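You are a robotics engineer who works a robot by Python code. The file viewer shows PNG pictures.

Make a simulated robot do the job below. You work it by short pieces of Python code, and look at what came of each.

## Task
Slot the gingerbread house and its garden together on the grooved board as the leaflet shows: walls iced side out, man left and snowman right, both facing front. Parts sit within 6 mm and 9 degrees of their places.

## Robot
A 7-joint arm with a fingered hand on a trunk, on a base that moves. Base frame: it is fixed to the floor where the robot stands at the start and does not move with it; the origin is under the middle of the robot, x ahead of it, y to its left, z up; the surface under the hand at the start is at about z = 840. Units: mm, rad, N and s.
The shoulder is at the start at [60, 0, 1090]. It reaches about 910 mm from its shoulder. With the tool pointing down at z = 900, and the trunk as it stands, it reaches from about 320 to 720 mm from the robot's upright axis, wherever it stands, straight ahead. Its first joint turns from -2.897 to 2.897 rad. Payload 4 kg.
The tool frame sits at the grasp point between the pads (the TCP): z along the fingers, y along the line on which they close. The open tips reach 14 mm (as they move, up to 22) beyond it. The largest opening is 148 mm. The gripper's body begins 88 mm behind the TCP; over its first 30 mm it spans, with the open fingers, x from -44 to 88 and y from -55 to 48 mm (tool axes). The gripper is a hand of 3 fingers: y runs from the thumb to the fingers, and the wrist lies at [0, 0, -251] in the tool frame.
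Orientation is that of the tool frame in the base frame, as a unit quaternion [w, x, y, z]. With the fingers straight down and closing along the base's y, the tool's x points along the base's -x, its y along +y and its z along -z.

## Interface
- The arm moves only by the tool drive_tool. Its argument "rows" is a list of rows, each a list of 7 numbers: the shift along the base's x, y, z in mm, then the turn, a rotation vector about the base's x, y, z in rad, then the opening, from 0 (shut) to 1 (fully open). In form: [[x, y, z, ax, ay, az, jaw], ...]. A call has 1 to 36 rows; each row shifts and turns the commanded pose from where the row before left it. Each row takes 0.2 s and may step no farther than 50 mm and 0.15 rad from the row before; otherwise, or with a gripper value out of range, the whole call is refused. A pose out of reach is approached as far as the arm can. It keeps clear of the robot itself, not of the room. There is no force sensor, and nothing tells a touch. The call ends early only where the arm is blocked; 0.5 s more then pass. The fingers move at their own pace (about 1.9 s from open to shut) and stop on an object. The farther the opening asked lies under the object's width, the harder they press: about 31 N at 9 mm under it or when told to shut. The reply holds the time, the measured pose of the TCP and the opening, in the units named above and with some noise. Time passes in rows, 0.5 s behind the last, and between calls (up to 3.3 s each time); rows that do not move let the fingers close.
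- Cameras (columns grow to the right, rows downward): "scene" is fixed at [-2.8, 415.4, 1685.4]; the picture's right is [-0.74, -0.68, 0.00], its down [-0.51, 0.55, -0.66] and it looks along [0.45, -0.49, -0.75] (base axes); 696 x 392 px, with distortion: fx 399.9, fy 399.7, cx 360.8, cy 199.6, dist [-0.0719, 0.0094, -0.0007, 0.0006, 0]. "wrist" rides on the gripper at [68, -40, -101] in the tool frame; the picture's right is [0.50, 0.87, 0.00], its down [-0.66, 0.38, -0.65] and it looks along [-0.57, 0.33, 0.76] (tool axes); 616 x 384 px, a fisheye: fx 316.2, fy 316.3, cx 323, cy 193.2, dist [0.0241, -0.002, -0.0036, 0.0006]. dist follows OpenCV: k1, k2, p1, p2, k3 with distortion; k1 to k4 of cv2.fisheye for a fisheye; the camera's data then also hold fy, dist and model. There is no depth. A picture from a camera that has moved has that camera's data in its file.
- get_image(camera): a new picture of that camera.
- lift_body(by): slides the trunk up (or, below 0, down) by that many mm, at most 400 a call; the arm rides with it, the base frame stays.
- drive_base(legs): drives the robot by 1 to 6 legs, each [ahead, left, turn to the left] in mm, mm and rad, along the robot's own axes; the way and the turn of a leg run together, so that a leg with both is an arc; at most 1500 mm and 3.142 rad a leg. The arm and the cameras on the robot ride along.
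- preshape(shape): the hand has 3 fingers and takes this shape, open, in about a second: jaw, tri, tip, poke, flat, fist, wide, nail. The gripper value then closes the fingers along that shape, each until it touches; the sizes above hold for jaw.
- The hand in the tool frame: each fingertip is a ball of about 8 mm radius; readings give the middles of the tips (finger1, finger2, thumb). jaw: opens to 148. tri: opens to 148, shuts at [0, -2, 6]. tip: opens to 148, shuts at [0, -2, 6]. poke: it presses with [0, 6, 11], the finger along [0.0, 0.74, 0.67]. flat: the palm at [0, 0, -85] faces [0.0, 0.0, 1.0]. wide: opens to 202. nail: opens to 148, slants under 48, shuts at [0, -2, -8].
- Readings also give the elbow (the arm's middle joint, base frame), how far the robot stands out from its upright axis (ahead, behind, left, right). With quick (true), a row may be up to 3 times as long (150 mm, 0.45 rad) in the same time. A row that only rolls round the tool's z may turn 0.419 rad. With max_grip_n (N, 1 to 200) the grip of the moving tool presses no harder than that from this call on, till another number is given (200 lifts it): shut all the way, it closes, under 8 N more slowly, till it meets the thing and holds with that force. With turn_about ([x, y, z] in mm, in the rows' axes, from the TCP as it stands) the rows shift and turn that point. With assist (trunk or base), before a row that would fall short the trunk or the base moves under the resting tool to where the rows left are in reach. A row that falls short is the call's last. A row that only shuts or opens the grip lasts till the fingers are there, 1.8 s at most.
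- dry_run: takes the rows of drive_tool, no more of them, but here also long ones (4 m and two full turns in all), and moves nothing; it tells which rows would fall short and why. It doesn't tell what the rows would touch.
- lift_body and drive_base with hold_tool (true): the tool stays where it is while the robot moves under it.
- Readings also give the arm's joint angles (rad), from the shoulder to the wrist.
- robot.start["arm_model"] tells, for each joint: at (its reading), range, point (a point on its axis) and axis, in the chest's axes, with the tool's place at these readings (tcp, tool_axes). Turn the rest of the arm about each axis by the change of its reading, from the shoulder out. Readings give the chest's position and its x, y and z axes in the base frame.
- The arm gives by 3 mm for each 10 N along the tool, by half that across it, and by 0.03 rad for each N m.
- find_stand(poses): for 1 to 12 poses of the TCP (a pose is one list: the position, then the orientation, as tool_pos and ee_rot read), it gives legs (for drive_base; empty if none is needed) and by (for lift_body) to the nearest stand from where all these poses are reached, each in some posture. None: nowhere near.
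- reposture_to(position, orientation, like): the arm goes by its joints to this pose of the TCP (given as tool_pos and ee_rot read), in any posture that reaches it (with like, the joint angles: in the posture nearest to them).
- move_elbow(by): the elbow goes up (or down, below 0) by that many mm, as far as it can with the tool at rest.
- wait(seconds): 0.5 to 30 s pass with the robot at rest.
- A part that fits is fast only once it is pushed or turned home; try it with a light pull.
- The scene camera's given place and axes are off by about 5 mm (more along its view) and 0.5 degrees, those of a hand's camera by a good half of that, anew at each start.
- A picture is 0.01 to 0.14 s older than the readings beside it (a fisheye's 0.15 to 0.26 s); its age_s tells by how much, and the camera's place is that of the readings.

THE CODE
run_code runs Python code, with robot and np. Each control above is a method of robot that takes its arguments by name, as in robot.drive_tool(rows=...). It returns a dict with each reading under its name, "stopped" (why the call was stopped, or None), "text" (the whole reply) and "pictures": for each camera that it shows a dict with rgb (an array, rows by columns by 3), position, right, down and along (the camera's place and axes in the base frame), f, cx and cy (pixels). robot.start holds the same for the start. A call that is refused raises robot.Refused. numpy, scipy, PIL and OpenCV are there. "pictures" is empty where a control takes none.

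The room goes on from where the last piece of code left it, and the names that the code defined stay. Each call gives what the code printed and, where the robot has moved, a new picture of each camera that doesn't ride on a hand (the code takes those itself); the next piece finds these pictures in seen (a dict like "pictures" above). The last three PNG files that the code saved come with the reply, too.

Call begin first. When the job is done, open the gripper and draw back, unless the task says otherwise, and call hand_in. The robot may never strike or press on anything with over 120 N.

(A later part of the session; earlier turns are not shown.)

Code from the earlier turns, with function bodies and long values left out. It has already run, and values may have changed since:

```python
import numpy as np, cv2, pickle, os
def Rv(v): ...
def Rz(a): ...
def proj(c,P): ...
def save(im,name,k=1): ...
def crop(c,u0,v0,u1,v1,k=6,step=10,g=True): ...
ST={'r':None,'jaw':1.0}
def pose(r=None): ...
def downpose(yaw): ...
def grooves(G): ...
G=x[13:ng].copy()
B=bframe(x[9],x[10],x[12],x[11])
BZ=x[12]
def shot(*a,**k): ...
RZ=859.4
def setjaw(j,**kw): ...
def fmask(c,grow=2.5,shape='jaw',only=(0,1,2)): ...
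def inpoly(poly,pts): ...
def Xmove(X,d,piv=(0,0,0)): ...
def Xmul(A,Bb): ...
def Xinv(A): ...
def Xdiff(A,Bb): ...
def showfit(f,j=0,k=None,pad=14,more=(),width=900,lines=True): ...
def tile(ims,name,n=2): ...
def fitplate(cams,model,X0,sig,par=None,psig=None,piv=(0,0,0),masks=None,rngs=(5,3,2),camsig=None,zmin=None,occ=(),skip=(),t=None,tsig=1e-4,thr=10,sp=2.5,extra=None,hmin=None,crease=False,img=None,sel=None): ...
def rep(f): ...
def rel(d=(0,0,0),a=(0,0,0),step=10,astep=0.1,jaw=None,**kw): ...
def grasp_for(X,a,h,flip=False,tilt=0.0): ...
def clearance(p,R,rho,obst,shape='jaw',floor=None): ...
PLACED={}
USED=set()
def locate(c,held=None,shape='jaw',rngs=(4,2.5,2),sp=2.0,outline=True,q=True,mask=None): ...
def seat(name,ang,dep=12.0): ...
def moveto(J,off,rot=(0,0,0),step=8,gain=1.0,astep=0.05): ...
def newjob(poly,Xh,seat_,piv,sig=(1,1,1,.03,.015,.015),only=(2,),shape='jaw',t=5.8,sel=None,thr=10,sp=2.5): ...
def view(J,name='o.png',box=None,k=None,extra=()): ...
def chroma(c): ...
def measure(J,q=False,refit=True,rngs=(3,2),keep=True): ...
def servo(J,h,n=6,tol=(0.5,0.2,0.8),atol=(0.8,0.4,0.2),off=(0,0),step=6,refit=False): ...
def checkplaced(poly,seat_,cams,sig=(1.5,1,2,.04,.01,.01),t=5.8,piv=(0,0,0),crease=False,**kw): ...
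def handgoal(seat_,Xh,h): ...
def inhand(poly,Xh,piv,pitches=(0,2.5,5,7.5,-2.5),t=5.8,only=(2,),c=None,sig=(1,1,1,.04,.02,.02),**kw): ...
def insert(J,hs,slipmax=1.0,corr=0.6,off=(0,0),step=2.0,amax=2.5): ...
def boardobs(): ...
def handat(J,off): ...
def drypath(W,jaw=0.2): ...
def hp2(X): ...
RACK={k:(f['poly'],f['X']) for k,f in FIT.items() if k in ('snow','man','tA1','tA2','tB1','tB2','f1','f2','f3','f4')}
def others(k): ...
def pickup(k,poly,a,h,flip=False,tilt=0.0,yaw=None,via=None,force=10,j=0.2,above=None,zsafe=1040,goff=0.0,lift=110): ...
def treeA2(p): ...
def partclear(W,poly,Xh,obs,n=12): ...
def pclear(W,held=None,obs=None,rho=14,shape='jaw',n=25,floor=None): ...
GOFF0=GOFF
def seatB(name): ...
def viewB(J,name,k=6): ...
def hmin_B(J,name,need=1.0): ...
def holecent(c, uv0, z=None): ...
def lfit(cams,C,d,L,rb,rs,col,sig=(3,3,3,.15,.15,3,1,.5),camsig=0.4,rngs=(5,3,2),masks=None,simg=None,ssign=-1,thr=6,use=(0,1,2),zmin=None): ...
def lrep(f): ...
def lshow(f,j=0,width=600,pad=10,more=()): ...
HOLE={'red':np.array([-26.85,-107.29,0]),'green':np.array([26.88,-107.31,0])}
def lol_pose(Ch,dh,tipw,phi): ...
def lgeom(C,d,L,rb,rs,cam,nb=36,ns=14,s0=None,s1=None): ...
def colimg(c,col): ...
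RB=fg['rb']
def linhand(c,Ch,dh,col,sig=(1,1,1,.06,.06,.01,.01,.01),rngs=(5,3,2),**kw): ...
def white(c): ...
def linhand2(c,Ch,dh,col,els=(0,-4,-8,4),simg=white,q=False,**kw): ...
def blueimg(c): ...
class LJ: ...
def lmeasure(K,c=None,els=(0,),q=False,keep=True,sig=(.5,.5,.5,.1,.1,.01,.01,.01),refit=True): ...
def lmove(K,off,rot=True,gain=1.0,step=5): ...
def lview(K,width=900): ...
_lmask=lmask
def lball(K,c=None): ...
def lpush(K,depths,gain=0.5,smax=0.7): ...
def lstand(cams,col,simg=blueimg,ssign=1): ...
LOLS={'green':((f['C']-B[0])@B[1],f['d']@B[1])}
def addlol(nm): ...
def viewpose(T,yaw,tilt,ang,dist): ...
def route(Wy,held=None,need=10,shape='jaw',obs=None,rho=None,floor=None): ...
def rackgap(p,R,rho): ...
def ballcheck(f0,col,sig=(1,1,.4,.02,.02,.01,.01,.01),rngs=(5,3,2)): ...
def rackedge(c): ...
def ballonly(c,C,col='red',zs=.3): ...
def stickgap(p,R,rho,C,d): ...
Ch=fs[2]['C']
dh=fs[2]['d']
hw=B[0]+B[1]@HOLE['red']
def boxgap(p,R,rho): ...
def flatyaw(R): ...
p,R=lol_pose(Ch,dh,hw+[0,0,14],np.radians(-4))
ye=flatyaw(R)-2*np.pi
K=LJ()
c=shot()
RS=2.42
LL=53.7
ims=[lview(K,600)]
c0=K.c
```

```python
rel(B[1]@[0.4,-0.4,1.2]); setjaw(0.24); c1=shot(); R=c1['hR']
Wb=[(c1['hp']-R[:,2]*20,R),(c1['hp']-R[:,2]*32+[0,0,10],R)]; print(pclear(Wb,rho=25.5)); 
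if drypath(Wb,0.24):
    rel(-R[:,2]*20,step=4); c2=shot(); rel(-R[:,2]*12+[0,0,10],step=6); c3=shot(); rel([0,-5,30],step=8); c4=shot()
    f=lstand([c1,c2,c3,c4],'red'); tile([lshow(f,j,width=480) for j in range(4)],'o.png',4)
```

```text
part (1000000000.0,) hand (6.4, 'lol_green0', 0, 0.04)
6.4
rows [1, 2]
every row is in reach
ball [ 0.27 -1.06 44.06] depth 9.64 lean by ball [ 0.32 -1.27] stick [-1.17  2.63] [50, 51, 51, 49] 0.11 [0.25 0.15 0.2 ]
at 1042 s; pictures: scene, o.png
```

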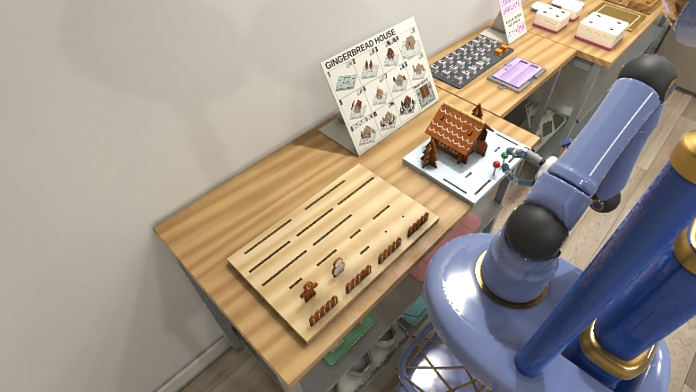

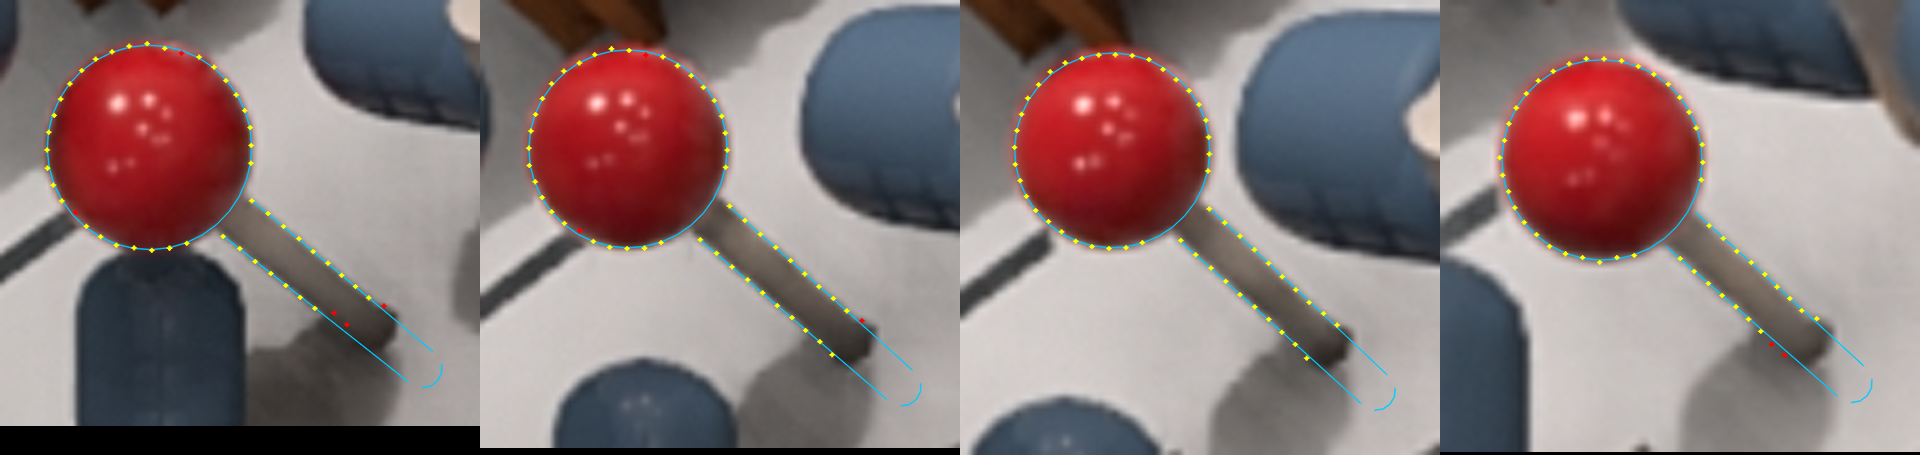

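```python
LOLS['red']=((f['C']-B[0])@B[1],f['d']@B[1]); addlol('red')
p0,R0=pose(); hg=B[0]+B[1]@HOLE['green']
setjaw(0.27)
route([(p0+[-10,0,40],ST['yaw'],R0),([225,-450,1010],-4.4),([235,-490,1010],-2.5),([255,-505,1000],-0.5),(hg+[0,0,43+6+35],-0.5)],need=10)
c=shot(); cl=locate(c); Cg=B[0]+B[1]@LOLS['green'][0]
f=lfit([cl],Cg,B[1]@LOLS['green'][1],LL,RB,RS,'green',sig=(2,2,.3,.001,.001,.01,.01,.01),camsig=0,masks=[_lmask(c)],rngs=(6,3,2),use=(0,),thr=4); print((f['C']-hg)@B[1],cl['loc']['x'][:3],cl['loc']['n'])
print(clearance(hg+[0,0,49],downpose(-0.5),28,{k:v for k,v in boardobs().items() if 'green' not in k},floor=BZ))
tile([lshow(f,0,pad=30),c['rgb']],'o.png')
```

```text
part (1000000000.0,) hand (16.3, 'roofR', 4, 1.0)
rows [1, 4, 8, 12, 13]
every row is in reach
[-3.34  4.45 42.54] [0.08 1.47 0.58] 55
{'lol_red0': 12.6, 'roofR': 14.2, 'lol_red1': 15.1, 'door': 24.7, 'roofL': 29.5}
at 1054 s; pictures: scene, o.png
```

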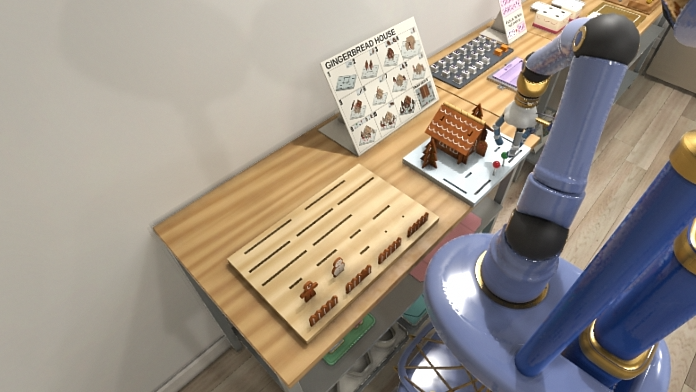

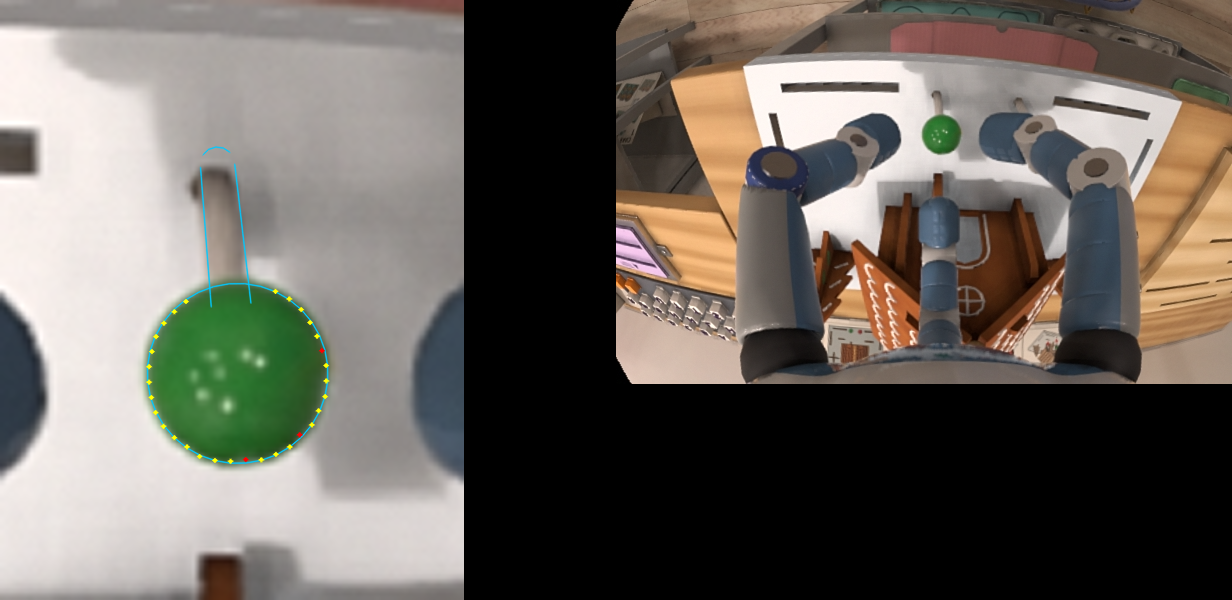

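```python
def gball(C0,zs=.3):
    c=shot(); m=fmask(c)
    for nm in LOLS:
        for s in np.linspace(0,44,20): u=proj(c,B[0]+B[1]@HOLE[nm]+[0,0,s])[0]; cv2.circle(m,(int(u[0]),int(u[1])),34 if s>43 else 9,1,-1)
    cl=locate(c,mask=m); f=lfit([cl],C0,[0,0,-1],LL,RB,RS,'green',sig=(2,2,zs,.001,.001,.01,.01,.01),camsig=0,masks=[_lmask(c)],rngs=(6,3,2),use=(0,),thr=4)
    print('ball',(f['C']-hg)@B[1],'in hand',(f['C']-cl['hp'])@cl['hR'],f['n'],cl['loc']['n']); return cl,f
C0=f['C'].copy(); C0[2]=BZ+42.9
Wg=[(C0+[0,0,5.2],downpose(-0.5))]; print(pclear(Wg,obs={k:v for k,v in boardobs().items() if 'green' not in k},rho=28,floor=BZ))
rel(C0+[0,0,20]-cl['hp'],step=5); cl,f=gball(C0)
for i in range(5):
    e=f['C']+[0,0,5.2]-cl['hp']
    if np.abs(e).max()<0.7: break
    rel(e*(1 if i==0 else .8),step=3); cl,f=gball(C0)
setjaw(0,max_grip_n=3); rel(); cl,f=gball(f['C']); print(cl['tips'].tolist())
b=f['C']-hg; d0=b-np.r_[-b[:2]/np.linalg.norm(b[:2])*0.5,-10.7]; a=np.cross(d0/np.linalg.norm(d0),[0,0,1.]); print(np.degrees(a))
Ch=(f['C']-cl['hp'])@cl['hR']; pn=hg+[0,0,43.3]-Rv(a)@cl['hR']@Ch
rel(pn-cl['hp'],a,step=1,astep=.02); cl,f=gball(hg+[0,0,43])
for i in range(5):
    e=hg+[0,0,42.9]-f['C']
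    if np.abs(e[:2]).max()<0.5: break
    rel(e*[.8,.8,.5],step=1); cl,f=gball(hg+[0,0,43])
setjaw(0.24); rel(); cl,f=gball(hg+[0,0,43]); robot.wait(seconds=1); cl,f=gball(f['C'])
tile([lshow(f,0,pad=30),cl['rgb']],'o.png')
```

```text
part (1000000000.0,) hand (7.1, 'lol_red0', 0, 1.0)
7.1
ball [-3.22  4.47 42.58] in hand [ 0.56  0.8  19.57] [31] 55
ball [-3.3   4.42 42.71] in hand [-0.44  0.44  5.11] [31] 56
ball [-4.15  3.52 42.6 ] in hand [0.84 0.92 5.1 ] [17] 69
[[16.2, 8.6, 6.0], [-13.0, 8.0, 6.1], [0.7, -15.6, 5.7]]
[ 4.68 -4.29  0.  ]
ball [-0.55 -0.14 42.95] in hand [0.92 1.09 5.55] [17] 67
ball [-0.46 -0.07 42.98] in hand [0.85 1.08 5.52] [15] 67
ball [-0.69  1.37 42.71] in hand [-0.36  1.91  5.99] [31] 55
ball [-0.75  1.69 42.45] in hand [-0.62  2.08  6.27] [31] 55
at 1068 s; pictures: scene, o.png
```

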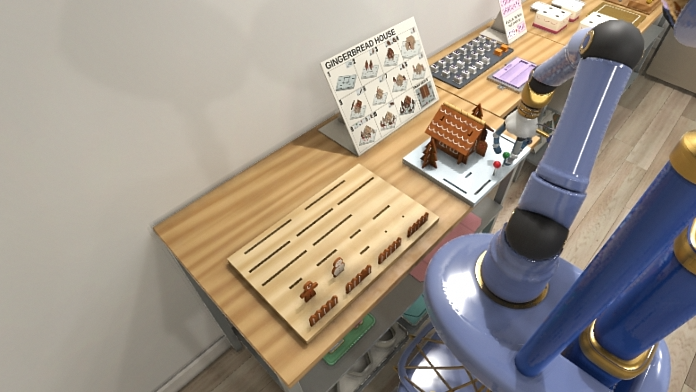

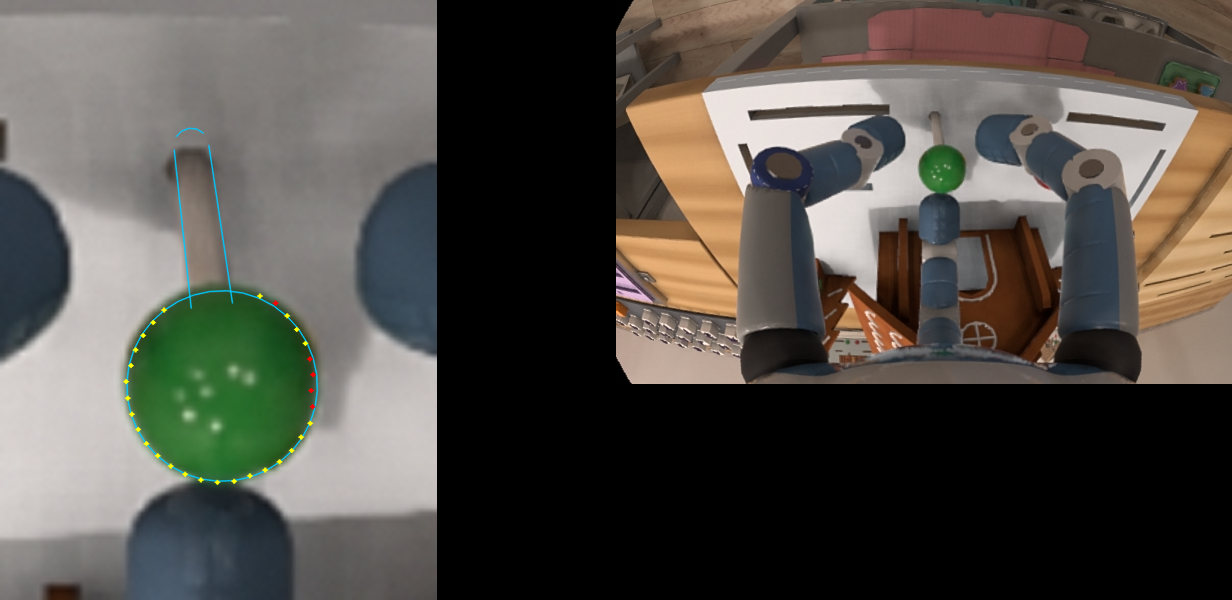

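```python
for i in range(3):
    robot.wait(seconds=4); cl,f=gball(f['C'])
tile([lshow(f,0,pad=30)],'o.png',1)
```

```text
ball [-0.68  1.81 42.28] in hand [-0.7   2.04  6.44] [31] 55
ball [-0.76  2.12 42.01] in hand [-0.93  2.22  6.74] [31] 55
ball [-0.79  2.26 41.88] in hand [-1.08  2.32  6.88] [31] 55
at 1081 s; pictures: scene, o.png
```

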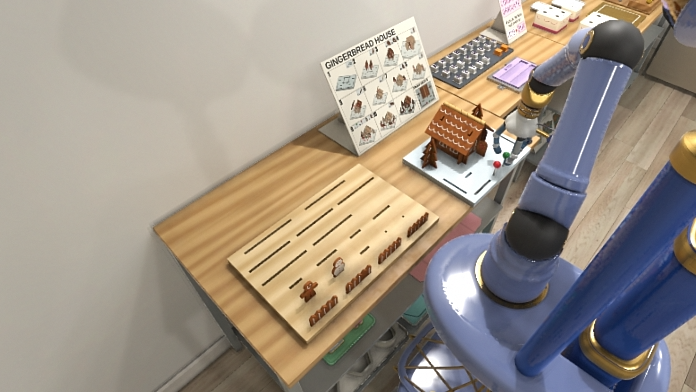

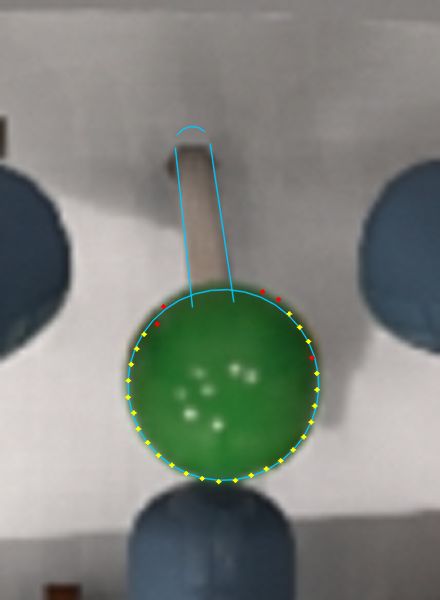

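```python
R=cl['hR']; rel(-R[:,2]*30,step=5); rel([-10,0,60],step=15)
LOLS['green']=(HOLE['green']+[-.7,1.1,42.9],np.array([0,0,-1.])); addlol('green')
print(RACK['man'][0].round(1).tolist()); print(RACK['snow'][0].round(1).tolist())
def tryseat(k,name,ang,a,h,flip,tilt,pitch=4.5,rho=21):
    poly,X=RACK[k]; pg,Rg=grasp_for(X,a,h,flip,np.radians(tilt)); Xh=Xmul(Xinv((pg,Rg)),X); Xh=Xmove(Xh,[0,0,0,np.radians(pitch)*np.sign(Xh[1][1,1]),0,0],piv=(a,0,h))
    m=(1e9,)
    for hh in (0,8,16,30,50):
        H=handgoal(seat(name,ang),Xh,hh); kk,d=next(iter(clearance(H[0],H[1],rho,boardobs(),floor=BZ).items()))
        if d<m[0]: m=(d,kk,hh)
    return m,next(iter(clearance(pg,Rg,23,others(k),floor=RZ).items()))
for k,name,sg,hs in (('man','man',-1,(45,64)),('snow','snow',1,(33,57))):
    for h in hs:
        for flip in (False,True):
            print(k,h,flip,[(t,)+tryseat(k,name,0,0,h,flip,sg*t) for t in (0,15,25,35)])
```

```text
[[15.2, 0.0], [15.2, 16.0], [10.7, 39.2], [19.2, 39.2], [23.4, 41.0], [25.1, 45.1], [23.4, 49.3], [19.2, 51.0], [6.0, 51.0], [6.6, 55.7], [9.2, 58.2], [10.8, 61.4], [11.4, 64.9], [10.9, 68.5], [9.3, 71.7], [6.8, 74.3], [3.6, 75.9], [0.0, 76.5], [-3.6, 75.9], [-6.8, 74.3], [-9.3, 71.7], [-10.9, 68.5], [-11.4, 64.9], [-10.8, 61.4], [-9.2, 58.2], [-6.6, 55.7], [-6.0, 51.0], [-19.2, 51.0], [-23.4, 49.3], [-25.1, 45.1], [-23.4, 41.0], [-19.2, 39.2], [-10.7, 39.2], [-15.2, 16.0], [-15.2, 0.0]]
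[[15.0, 0.0], [15.0, 20.3], [17.2, 23.9], [18.5, 27.8], [18.8, 32.0], [18.3, 36.1], [16.9, 40.1], [14.6, 43.6], [11.6, 46.5], [10.2, 49.7], [12.1, 53.3], [12.9, 57.3], [12.3, 61.4], [10.5, 65.1], [7.7, 68.0], [4.0, 69.9], [0.0, 70.6], [-4.0, 69.9], [-7.7, 68.0], [-10.5, 65.1], [-12.3, 61.4], [-12.9, 57.3], [-12.1, 53.3], [-10.2, 49.7], [-11.6, 46.5], [-14.6, 43.6], [-16.9, 40.1], [-18.3, 36.1], [-18.8, 32.0], [-18.5, 27.8], [-17.2, 23.9], [-15.0, 20.3], [-15.0, 0.0]]
man 45 False [(0, (-10.6, 'roofL', 0), ('f4', 17.3)), (15, (-9.9, 'roofL', 0), ('f4', 16.6)), (25, (-9.6, 'roofL', 0), ('f4', 16.1)), (35, (-8.0, 'roofL', 0), ('floor', 13.6))]
man 45 True [(0, (-7.4, 'roofL', 0), ('f4', 23.8)), (15, (-2.9, 'roofL', 16), ('floor', 19.8)), (25, (-1.6, 'roofL', 16), ('floor', 16.6)), (35, (-0.2, 'roofL', 16), ('floor', 13.6))]
man 64 False [(0, (-10.5, 'roofL', 0), ('f4', 26.7)), (15, (-6.4, 'roofL', 0), ('f4', 26.7)), (25, (-3.7, 'roofL', 0), ('f4', 26.5)), (35, (-1.8, 'roofL', 0), ('f4', 26.3))]
man 64 True [(0, (-3.2, 'roofL', 0), ('f4', 30.0)), (15, (-2.3, 'roofL', 0), ('f4', 28.1)), (25, (-1.6, 'roofL', 0), ('f4', 26.6)), (35, (-0.9, 'roofL', 0), ('f4', 24.0))]
snow 33 False [(0, (-10.7, 'roofR', 0), ('f3', 10.3)), (15, (-10.6, 'roofR', 0), ('floor', 7.8)), (25, (-9.9, 'roofR', 0), ('floor', 4.5)), (35, (-9.7, 'roofR', 0), ('floor', 1.5))]
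snow 33 True [(0, (-9.2, 'roofR', 0), ('floor', 12.9)), (15, (-3.9, 'roofR', 16), ('floor', 7.9)), (25, (-2.0, 'roofR', 30), ('floor', 4.7)), (35, (-1.4, 'roofR', 30), ('floor', 1.7))]
snow 57 False [(0, (-10.6, 'roofR', 0), ('f3', 22.9)), (15, (-8.7, 'roofR', 0), ('f3', 22.9)), (25, (-5.7, 'roofR', 0), ('f3', 22.8)), (35, (-3.5, 'roofR', 0), ('f3', 22.6))]
snow 57 True [(0, (-5.9, 'roofR', 0), ('f3', 27.4)), (15, (-4.1, 'roofR', 0), ('f3', 25.8)), (25, (-2.3, 'roofR', 0), ('f3', 23.6)), (35, (-1.3, 'roofR', 8), ('f3', 19.6))]
at 1084 s; pictures: scene
```

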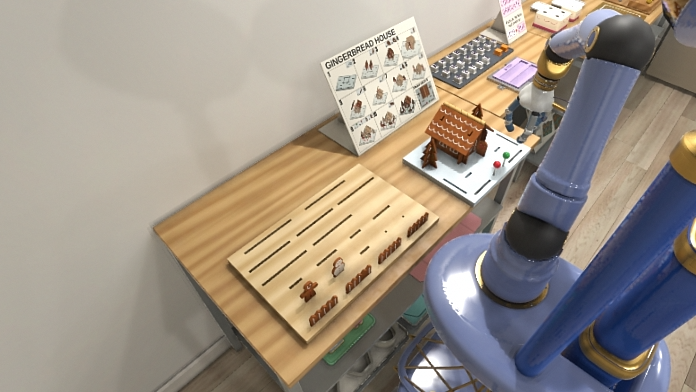

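```python
def seatclear(Xh,name,ang,rho,hs=(0,8,16)):
    m=(1e9,)
    for hh in hs:
        H=handgoal(seat(name,ang),Xh,hh); kk,d=next(iter(clearance(H[0],H[1],rho,boardobs(),floor=BZ).items()))
        if d<m[0]: m=(d,kk,hh)
    return m
for k,name,sg,hs in (('man','man',-1,(30,36,42,45,50,56,64)),('snow','snow',1,(30,34,38,42,46,50,57))):
    poly,X=RACK[k]; out=[]
    for flip in (True,False):
      for h in hs:
        for a in (0,3,6,9,12):
            for t in (20,30,40,50,60,70):
                e=np.array([np.cos(np.radians(t)),-sg*np.sin(np.radians(t))]); c_=np.array([sg*a,h]); pts=np.array([c_+e*s for s in (-10.5,10.5,0)])
                if not inpoly(poly,pts).all(): continue
                pg,Rg=grasp_for(X,sg*a,h,flip,np.radians(sg*t)); Xh=Xmul(Xinv((pg,Rg)),X); Xh=Xmove(Xh,[0,0,0,np.radians(4)*np.sign(Xh[1][1,1]),0,0],piv=(sg*a,0,h))
                m=seatclear(Xh,name,0,19.5); r=next(iter(clearance(pg,Rg,21,others(k),floor=RZ).items()))
                out.append((min(m[0],r[1]),flip,h,a,t,m,r))
    for o in sorted(out,key=lambda o:-o[0])[:8]: print(k,o)
    # across the head
    hh=65 if k=='man' else 57.5
    for t in (0,15,30):
        R=X[1]@Rv([0,np.radians(sg*t),0])@Rz(-sg*np.pi/2)@np.array([[-1,0,0],[0,1,0],[0,0,-1.]]); p=X[0]+X[1]@[0,0,hh]-R@[0,0,6]; Xh=Xmul(Xinv((p,R)),X)
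        print(k,'across',t,(R[:,1]@X[1]).round(2),seatclear(Xh,name,0,[13,13,20],(0,8,16,30)),seatclear(Xh,name,0,25,(0,8,16,30)))
```

```text
man (9.4, True, 50, 12, 40, (9.4, 'roofL', 16), ('floor', 18.3))
man (9.4, True, 50, 12, 50, (9.4, 'roofL', 16), ('floor', 16.0))
man (9.4, True, 50, 12, 60, (9.4, 'roofL', 16), ('floor', 12.4))
man (9.3, True, 50, 12, 30, (9.3, 'roofL', 16), ('floor', 20.9))
man (9.2, True, 45, 12, 20, (9.2, 'roofL', 16), ('floor', 18.8))
man (8.9, True, 50, 12, 20, (8.9, 'roofL', 16), ('f4', 23.5))
man (7.5, True, 45, 9, 30, (7.5, 'roofL', 16), ('floor', 15.9))
man (7.0, True, 50, 9, 40, (7.0, 'roofL', 16), ('floor', 18.3))
man across 0 [-1.  0. -0.] (6.1, 'roofL', 0) (7.1, 'roofL', 8)
man across 15 [-0.97  0.   -0.26] (7.5, 'roofL', 0) (6.7, 'roofL', 8)
man across 30 [-0.87  0.   -0.5 ] (7.6, 'roofL', 8) (5.8, 'roofL', 16)
snow (8.1, True, 42, 9, 40, (8.1, 'roofR', 16), ('floor', 10.4))
snow (8.1, True, 42, 9, 50, (8.2, 'floor', 0), ('floor', 8.1))
snow (8.0, True, 38, 9, 30, (8.0, 'roofR', 16), ('floor', 9.0))
snow (7.4, True, 46, 9, 50, (7.4, 'roofR', 16), ('floor', 12.1))
snow (7.0, True, 46, 9, 60, (7.0, 'floor', 0), ('floor', 8.0))
snow (7.0, True, 46, 12, 60, (7.0, 'floor', 0), ('floor', 8.0))
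snow (6.9, True, 46, 9, 40, (6.9, 'roofR', 16), ('floor', 14.4))
snow (6.7, True, 42, 6, 50, (6.7, 'roofR', 16), ('floor', 8.1))
snow across 0 [ 1.  0. -0.] (4.4, 'roofR', 0) (5.9, 'roofR', 8)
snow across 15 [ 0.97  0.   -0.26] (6.8, 'roofR', 8) (5.2, 'roofR', 16)
snow across 30 [ 0.87  0.   -0.5 ] (7.4, 'roofR', 16) (4.5, 'roofR', 16)
at 1084 s; pictures: none, as the robot has not moved
```

```python
SNOW=RACK['snow'][0]; MAN=RACK['man'][0]
setjaw(0.2)
route([([260,-400,1020],-0.5),([380,-150,1030],0.3)],need=15)
GOFF=-4.6
try:
    pg,Rg=grasp_for(RACK['snow'][1],8.5,39.5,True,np.radians(30)); print(clearance(pg,Rg,23,others('snow'),floor=RZ),[clearance(pg+[0,0,z],Rg,23,{'s':RACK['snow']}) for z in (0,10,20,30)])
finally: GOFF=GOFF0
```

```text
part (1000000000.0,) hand (57.2, 'stick', 0, 0.17)
rows [1, 3]
every row is in reach
{'floor': 9.6, 'f3': 15.2, 'f2': 18.8, 'man': 50.1, 'f4': 50.1} [{'s': 5.1}, {'s': 5.2}, {'s': 5.3}, {'s': 7.3}]
at 1089 s; pictures: scene
```

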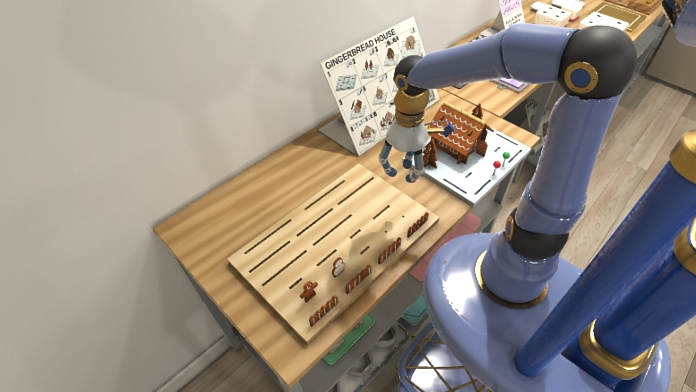

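```python
GOFF=-4.6
try:
    Xh,c,c2=pickup('snow',SNOW,8.5,39.5,flip=True,tilt=np.radians(30),yaw=np.pi/2,force=10,j=0.2,zsafe=1030,lift=110)
finally: GOFF=GOFF0
print(ST['r']['joint angles']); tile([c['rgb'],c2['rgb'],shot()['rgb']],'o.png',n=3)
```

```text
d [-0.32  0.07  0.52] [ 0.34 -0.01 -0.1 ] sd [0.49 0.21 0.34] [0.18 0.17 0.22] par [] [0.] t 5.75 n [37] med 0.08
grip point off [-1.22 -0.63  1.28] n [28] 0.11
grip point off [ 0.42 -0.13 -0.04] n [27] 0.12
grip 6.0 [[7.1, 4.7, 5.1], [-5.2, 4.9, 4.7], [-0.4, -11.9, 5.8]]
[1.051, 0.497, 1.592, 2.232, -0.077, 0.653, -2.583]
at 1104 s; pictures: scene, o.png
```

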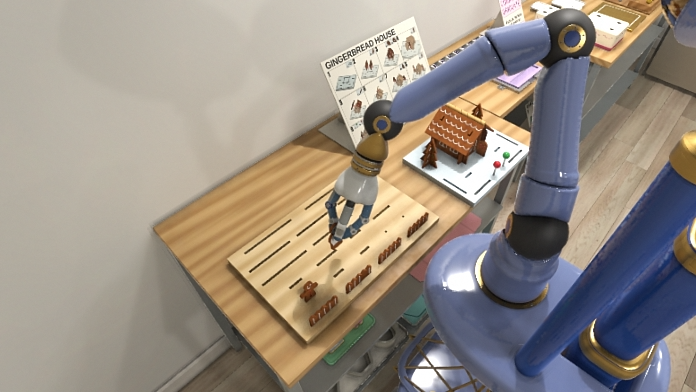

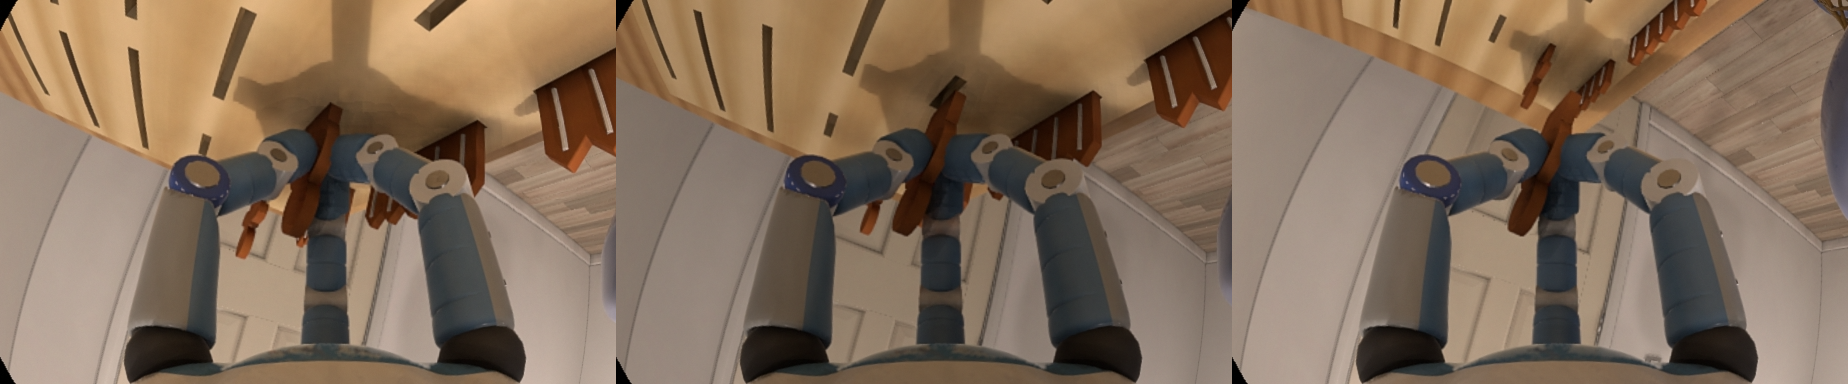

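```python
sS=seat('snow',0); piv=(8.5,0,39.5); Xh5=Xmove(Xh,[0,0,0,np.radians(4)*np.sign(Xh[1][1,1]),0,0],piv=piv)
J=newjob(SNOW,Xh5,sS,piv,t=5.75,sp=1.2); H=handat(J,[12,-20,30]); H2=handat(J,[15,-30,90]); print(H[0],H2[0])
route([([370,0,1050],0.3),([360,-170,1050],-1.3),([280,-340,1050],-2.8),([250,-480,1040],-3.9),([265,-580,1020],-4.7),(H2[0],-1.5*np.pi,H2[1]),(H[0],-1.5*np.pi,H[1])],held=(SNOW,Xh5),need=15)
print(ST['r']['joint angles'])
f=inhand(SNOW,Xh,piv,t=5.75,sp=1.2,pitches=(0,2,4,6)); tile([showfit(f,0,width=900),showfit(f,0,width=900,lines=False)],'o.png',2); save(shot()['rgb'],'o2.png')
```

```text
[ 291.09 -586.69  921.97] [ 280.98 -589.31  981.97]
part (42.8, 'roofR', 6, 1.0) hand (32.7, 'roofR', 6, 1.0)
rows [3, 6, 9, 11, 13, 14, 15]
every row is in reach
[1.527, 1.098, 0.709, 1.011, -0.286, 1.613, 2.204]
in hand (array([ 0.73, -4.2 ,  0.82]), array([-4.06,  0.2 ,  2.7 ])) good 68 of [80] 0.08 sd [0.42 0.13 0.19] [0.12 0.45 0.13]
at 1119 s; pictures: scene, o.png, o2.png
```

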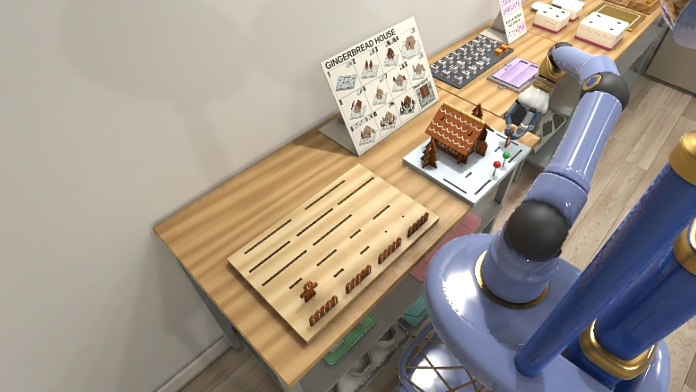

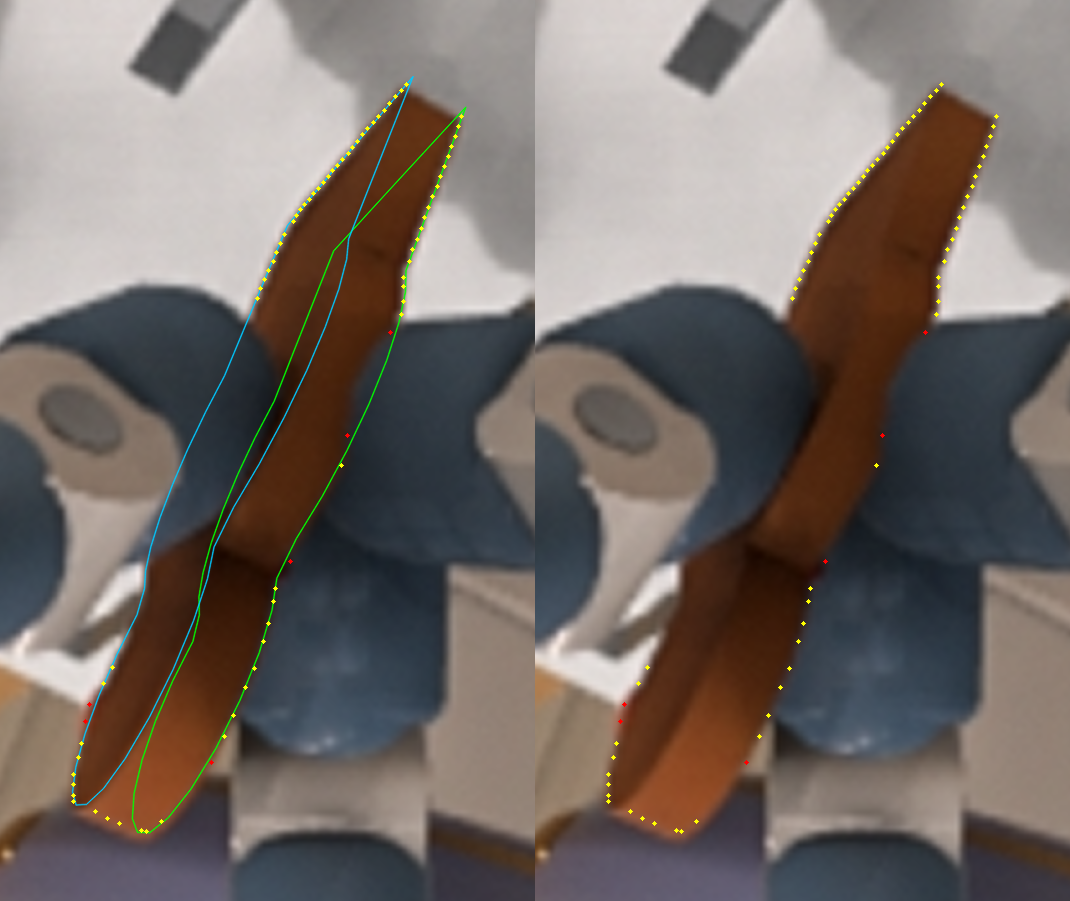

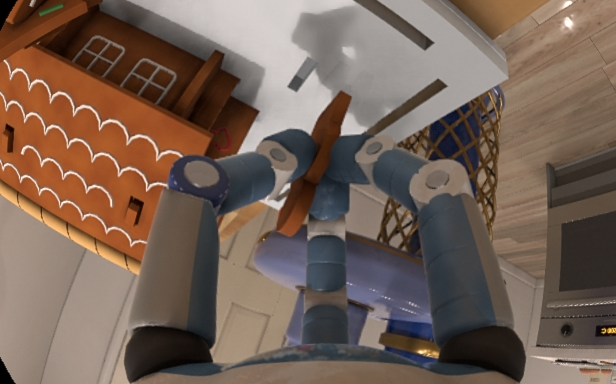

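```python
print(grooves(G)['snow'],grooves(G)['man'],grooves(G)['fenL'],grooves(G)['fenFL'])
def footm(poly,idx):
    def m(p):
        q=poly.copy()
        for i in idx: q[i,0]=p[0]*np.sign(poly[i,0])
        return q
    return m
cI=f['cams'][0]; mk=[fmask(shot(),only=(2,))]
X0=Xmove(f['X'],[0,0,0,0,0,0])
f2=fitplate([cI],footm(SNOW,[0,1,-1,-2]),X0,(.7,1,.7,.03,.01,.02),par=[14.0],psig=[.7],piv=piv,rngs=(4,3,2),masks=mk,t=5.75,sp=1.2); rep(f2); print(Xdiff(Xh,f2['X']))
tile([showfit(f2,0,width=900)],'o.png',1)
J.poly=f2['poly']; J.Xh=f2['X']
print(seatclear(J.Xh,'snow',0,14),seatclear(J.Xh,'snow',0,19.5))
H=handat(J,[0,0,0])
for s in (0,10,20,30,45): print(s,clearance(H[0]-H[1][:,2]*s,H[1],19.5,boardobs(),floor=BZ),clearance(H[0]-H[1][:,2]*s,H[1],19.5,{'s':(J.poly,Xmul(B,sS))}))
```

```text
(np.float64(79.7790599274409), np.float64(-54.392191583384445), np.float64(31.31576776450683), 0) (np.float64(-79.7790599274409), np.float64(-54.392191583384445), np.float64(31.31576776450683), 0) (np.float64(-143.64779221646802), np.float64(-51.3821260830106), np.float64(81.18927937423284), 1) (np.float64(-91.74346718237463), np.float64(-111.21404093069579), np.float64(81.18927937423284), 0)
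d [ 0.13 -0.01  0.12] [ 0.02 -0.13 -0.13] sd [0.36 0.09 0.19] [0.09 0.36 0.16] par [14.69] [0.2 0. ] t 5.75 n [82] med 0.10
(array([ 0.95, -4.16,  0.93]), array([-4.04,  0.07,  2.57]))
(8.8, 'roofR', 16) (6.9, 'roofR', 16)
0 {'floor': 9.6, 'roofR': 13.0, 'front': 31.5, 'wallR': 34.8, 'lol_green0': 36.9} {'s': 2.3}
10 {'roofR': 14.0, 'floor': 18.3, 'front': 35.6, 'wallR': 39.7, 'lol_green0': 42.7} {'s': 3.1}
20 {'roofR': 16.0, 'floor': 26.9, 'front': 39.8, 'wallR': 44.6, 'lol_green0': 47.7} {'s': 3.9}
30 {'roofR': 18.7, 'floor': 35.6, 'front': 44.0, 'wallR': 49.5, 'lol_green0': 52.8} {'s': 5.1}
45 {'roofR': 26.4, 'floor': 48.6, 'front': 50.6, 'wallR': 56.9, 'lol_green0': 61.7} {'s': 15.0}
at 1120 s; pictures: scene, o.png
```

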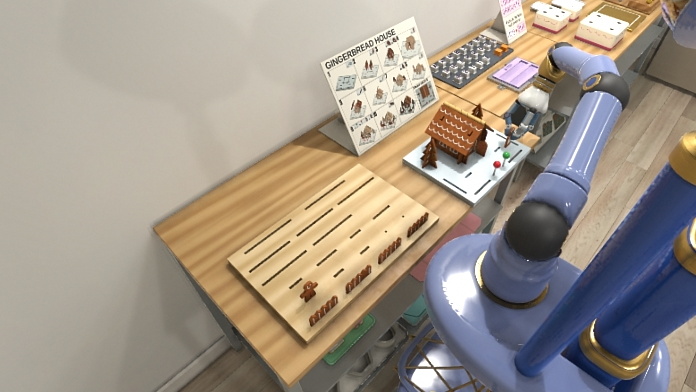

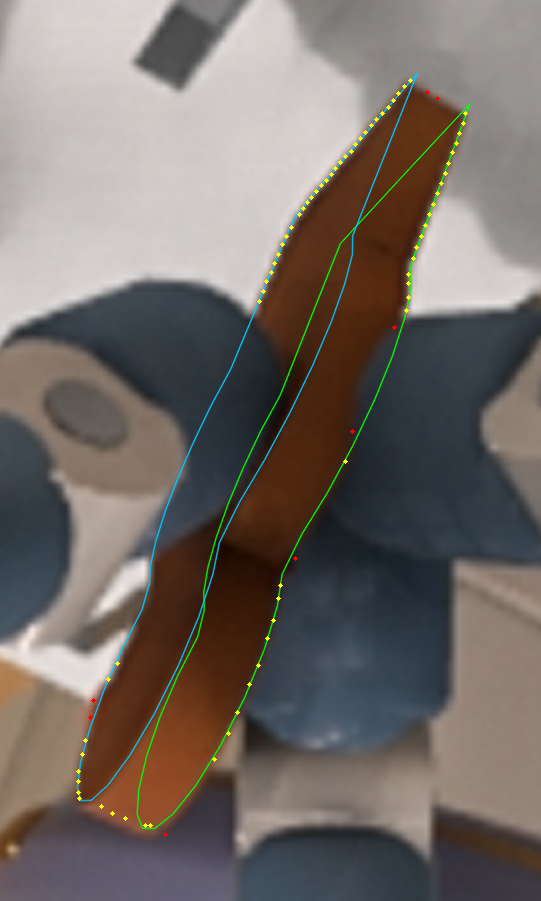

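```python
measure(J,refit=False); moveto(J,[3,-8,17],step=5); measure(J); J.img=chroma
moveto(J,[0.2,0,15],step=3); measure(J)
print(servo(J,14.2,tol=(0.45,0.2,1.0),atol=(0.8,0.6,0.5),off=(0.2,0))); measure(J,keep=False); view(J)
```

```text
off [ 13.26 -20.95  30.46] [-0.2   0.12  2.37] | slip [0. 0. 0.] [0. 0. 0.] n 0 0.00 | loc [-0.1   0.47 -0.46] 35 0.11
off [ 4.59 -7.47 17.3 ] [-0.18 -0.19  0.48] | slip [0.6  0.09 0.4 ] [ 0.1  -0.35  0.2 ] n 84 0.08 | loc [0.24 0.34 0.81] 30 0.13
off [-0.37 -0.2  15.09] [-0.06  0.01  0.25] | slip [-0.91 -0.25 -0.14] [0.07 0.12 0.35] n 84 0.15 | loc [0.37 0.57 0.49] 28 0.15
off [-0.06 -0.11 14.6 ] [-0.07  0.    0.27] | slip [0. 0. 0.] [0. 0. 0.] n 84 0.15 | loc [0.66 0.28 0.37] 28 0.14
True
off [-0.03 -0.08 14.67] [-0.08  0.    0.28] | slip [-0.25 -0.05 -0.13] [ 0.06 -0.15 -0.05] n 83 0.19 | loc [0.76 0.25 0.38] 28 0.14
at 1125 s; pictures: scene, o.png
```

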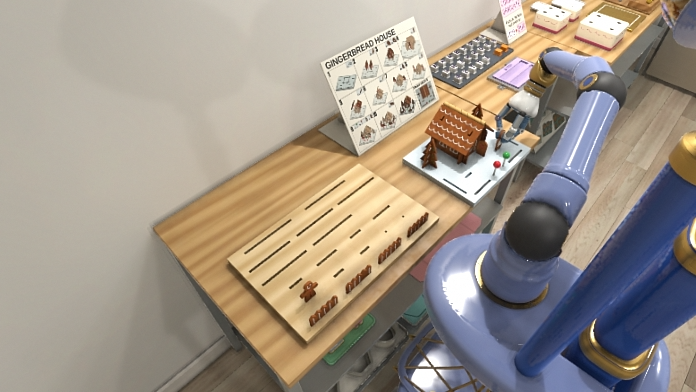

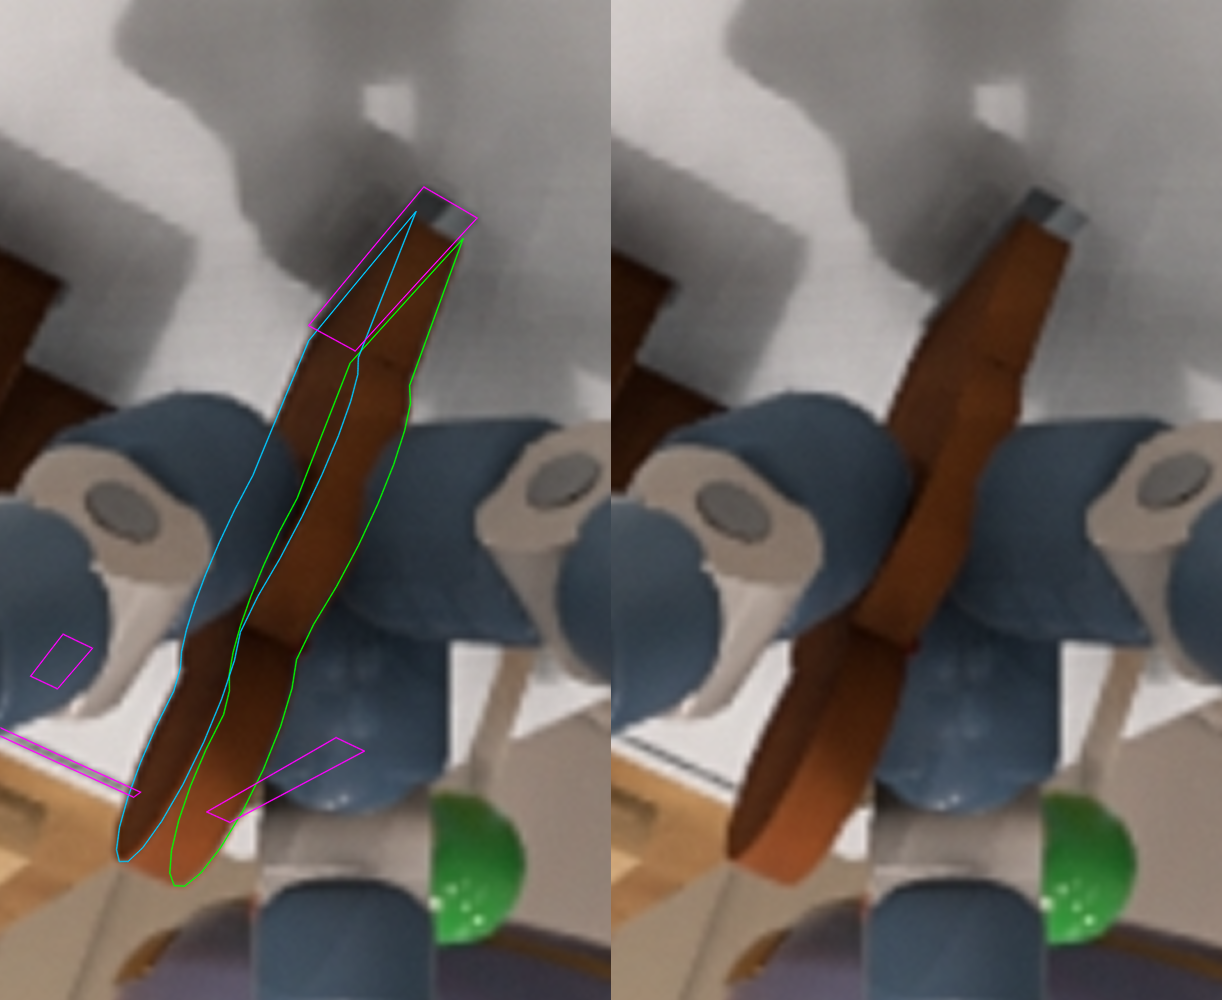

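```python
ok=insert(J,[9.7],corr=0.3,slipmax=0.8,off=(0.2,0)); print(ok); view(J)
```

```text
off [-0.66  0.35  8.25] [-0.18  0.03  0.29] | slip [-0.4  -0.57 -0.07] [-0.7   0.11 -0.1 ] n 51 0.11 | loc [0.67 0.6  0.01] 27 0.11
True
at 1127 s; pictures: scene, o.png
```

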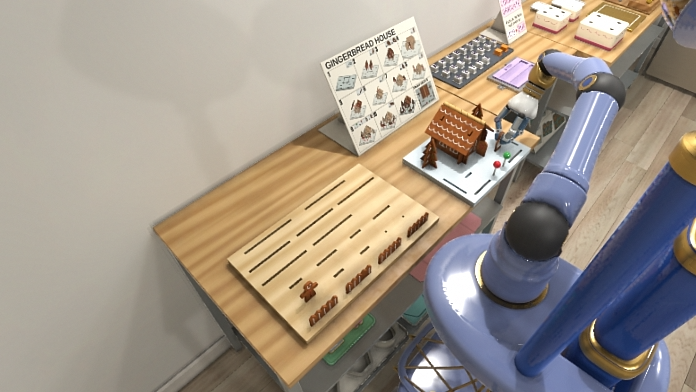

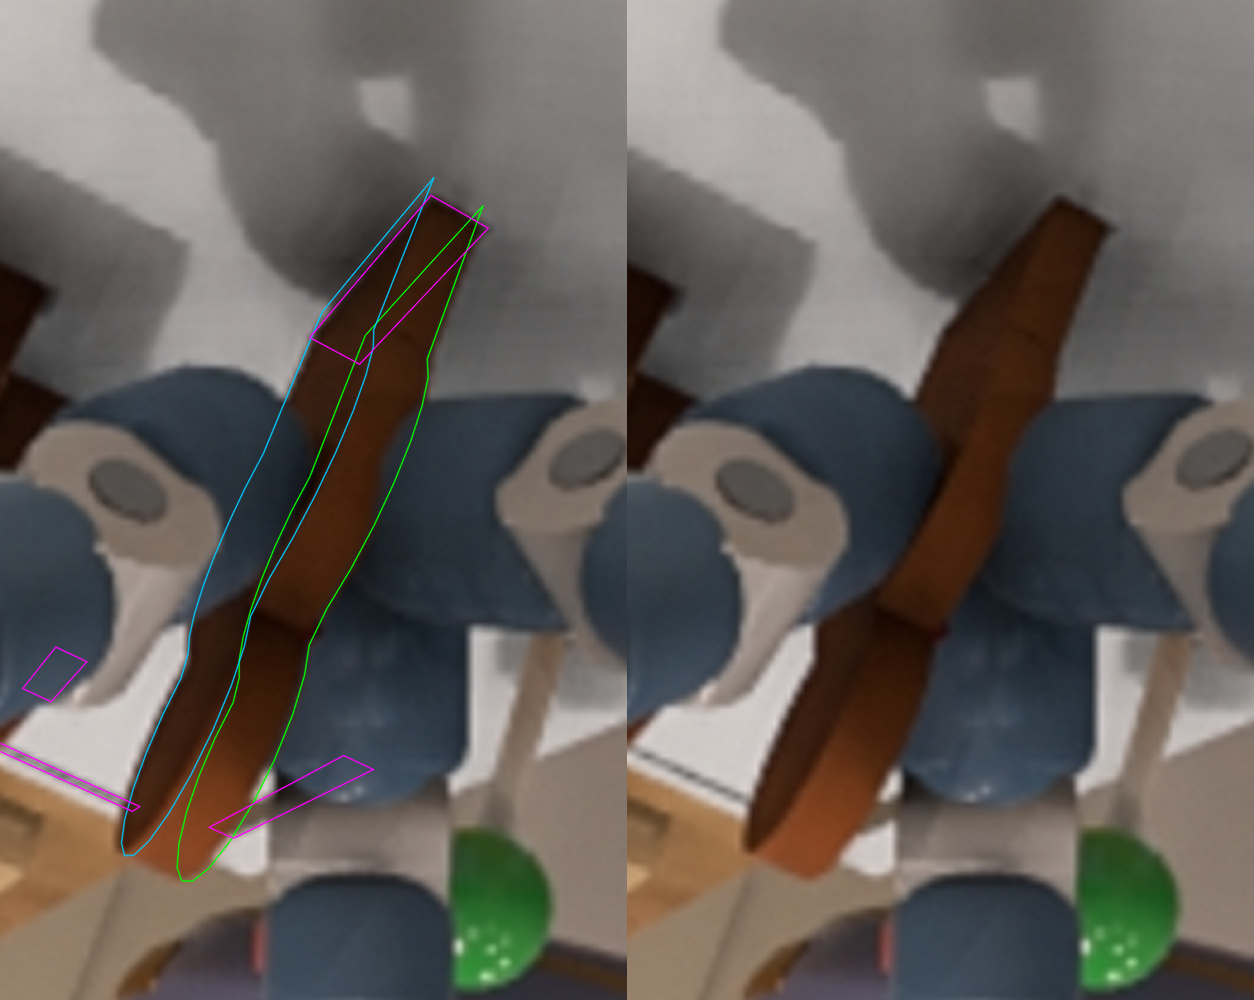

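```python
def release2(J,name,j=0.16,back=45,side=(0,0,30),shift=1.0):
    setjaw(j); c1=shot(); R=c1['hR']; rho=8+74*j
    W=[(c1['hp']-R[:,2]*back+R[:,1]*shift,R),(c1['hp']-R[:,2]*back+np.array(side),R)]
    if pclear(W,rho=rho,floor=BZ)<3: raise RuntimeError('exit too close')
    rel(W[0][0]-c1['hp'],step=5); c2=shot(); rel(side,step=12); c3=shot(); USED.add(name)
    f=checkplaced(J.poly,J.seat,[c1,c2,c3],t=J.t); PLACED[name]=(J.poly,Xmul(Xinv(B),f['X'])); return f
ok=insert(J,[5.5,3,1,-0.2],corr=0.5,slipmax=0.9,off=(0.2,0)); print(ok)
if ok or J.e[0][2]<1:
    f=release2(J,'snow',j=0.165,side=(-30,0,25)); tile([showfit(f,j,width=600) for j in range(3)],'o.png',3)
else: view(J)
```

```text
off [-0.41  0.44  6.11] [-0.15  0.02  0.28] | slip [-0.7  -0.66 -0.08] [-0.77  0.32 -0.03] n 49 0.16 | loc [ 0.37  0.77 -0.49] 27 0.14
off [-1.08 -0.49  3.37] [-0.12  0.07  0.28] | slip [-0.66 -0.27 -0.06] [-0.21  0.35 -0.1 ] n 47 0.16 | loc [0.36 0.2  0.29] 29 0.18
off [-0.25  0.08  0.98] [-0.17  0.02  0.28] | slip [-0.76 -0.45 -0.19] [-0.38  0.26 -0.01] n 45 0.19 | loc [-0.07  0.38 -0.22] 30 0.13
off [-0.06  0.2  -0.07] [-0.16  0.03  0.28] | slip [-0.61 -0.46 -0.31] [-0.36  0.14  0.01] n 42 0.13 | loc [ 0.21 -0.42 -0.33] 30 0.17
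True
part (1000000000.0,) hand (10.7, 'floor', 0, 0.04)
stands at [0.59 0.12 0.15] [-0.01  0.03  0.02] n [26, 25, 39] med 0.09 board shift [-0.21 -0.21  0.02]
at 1139 s; pictures: scene, o.png
```

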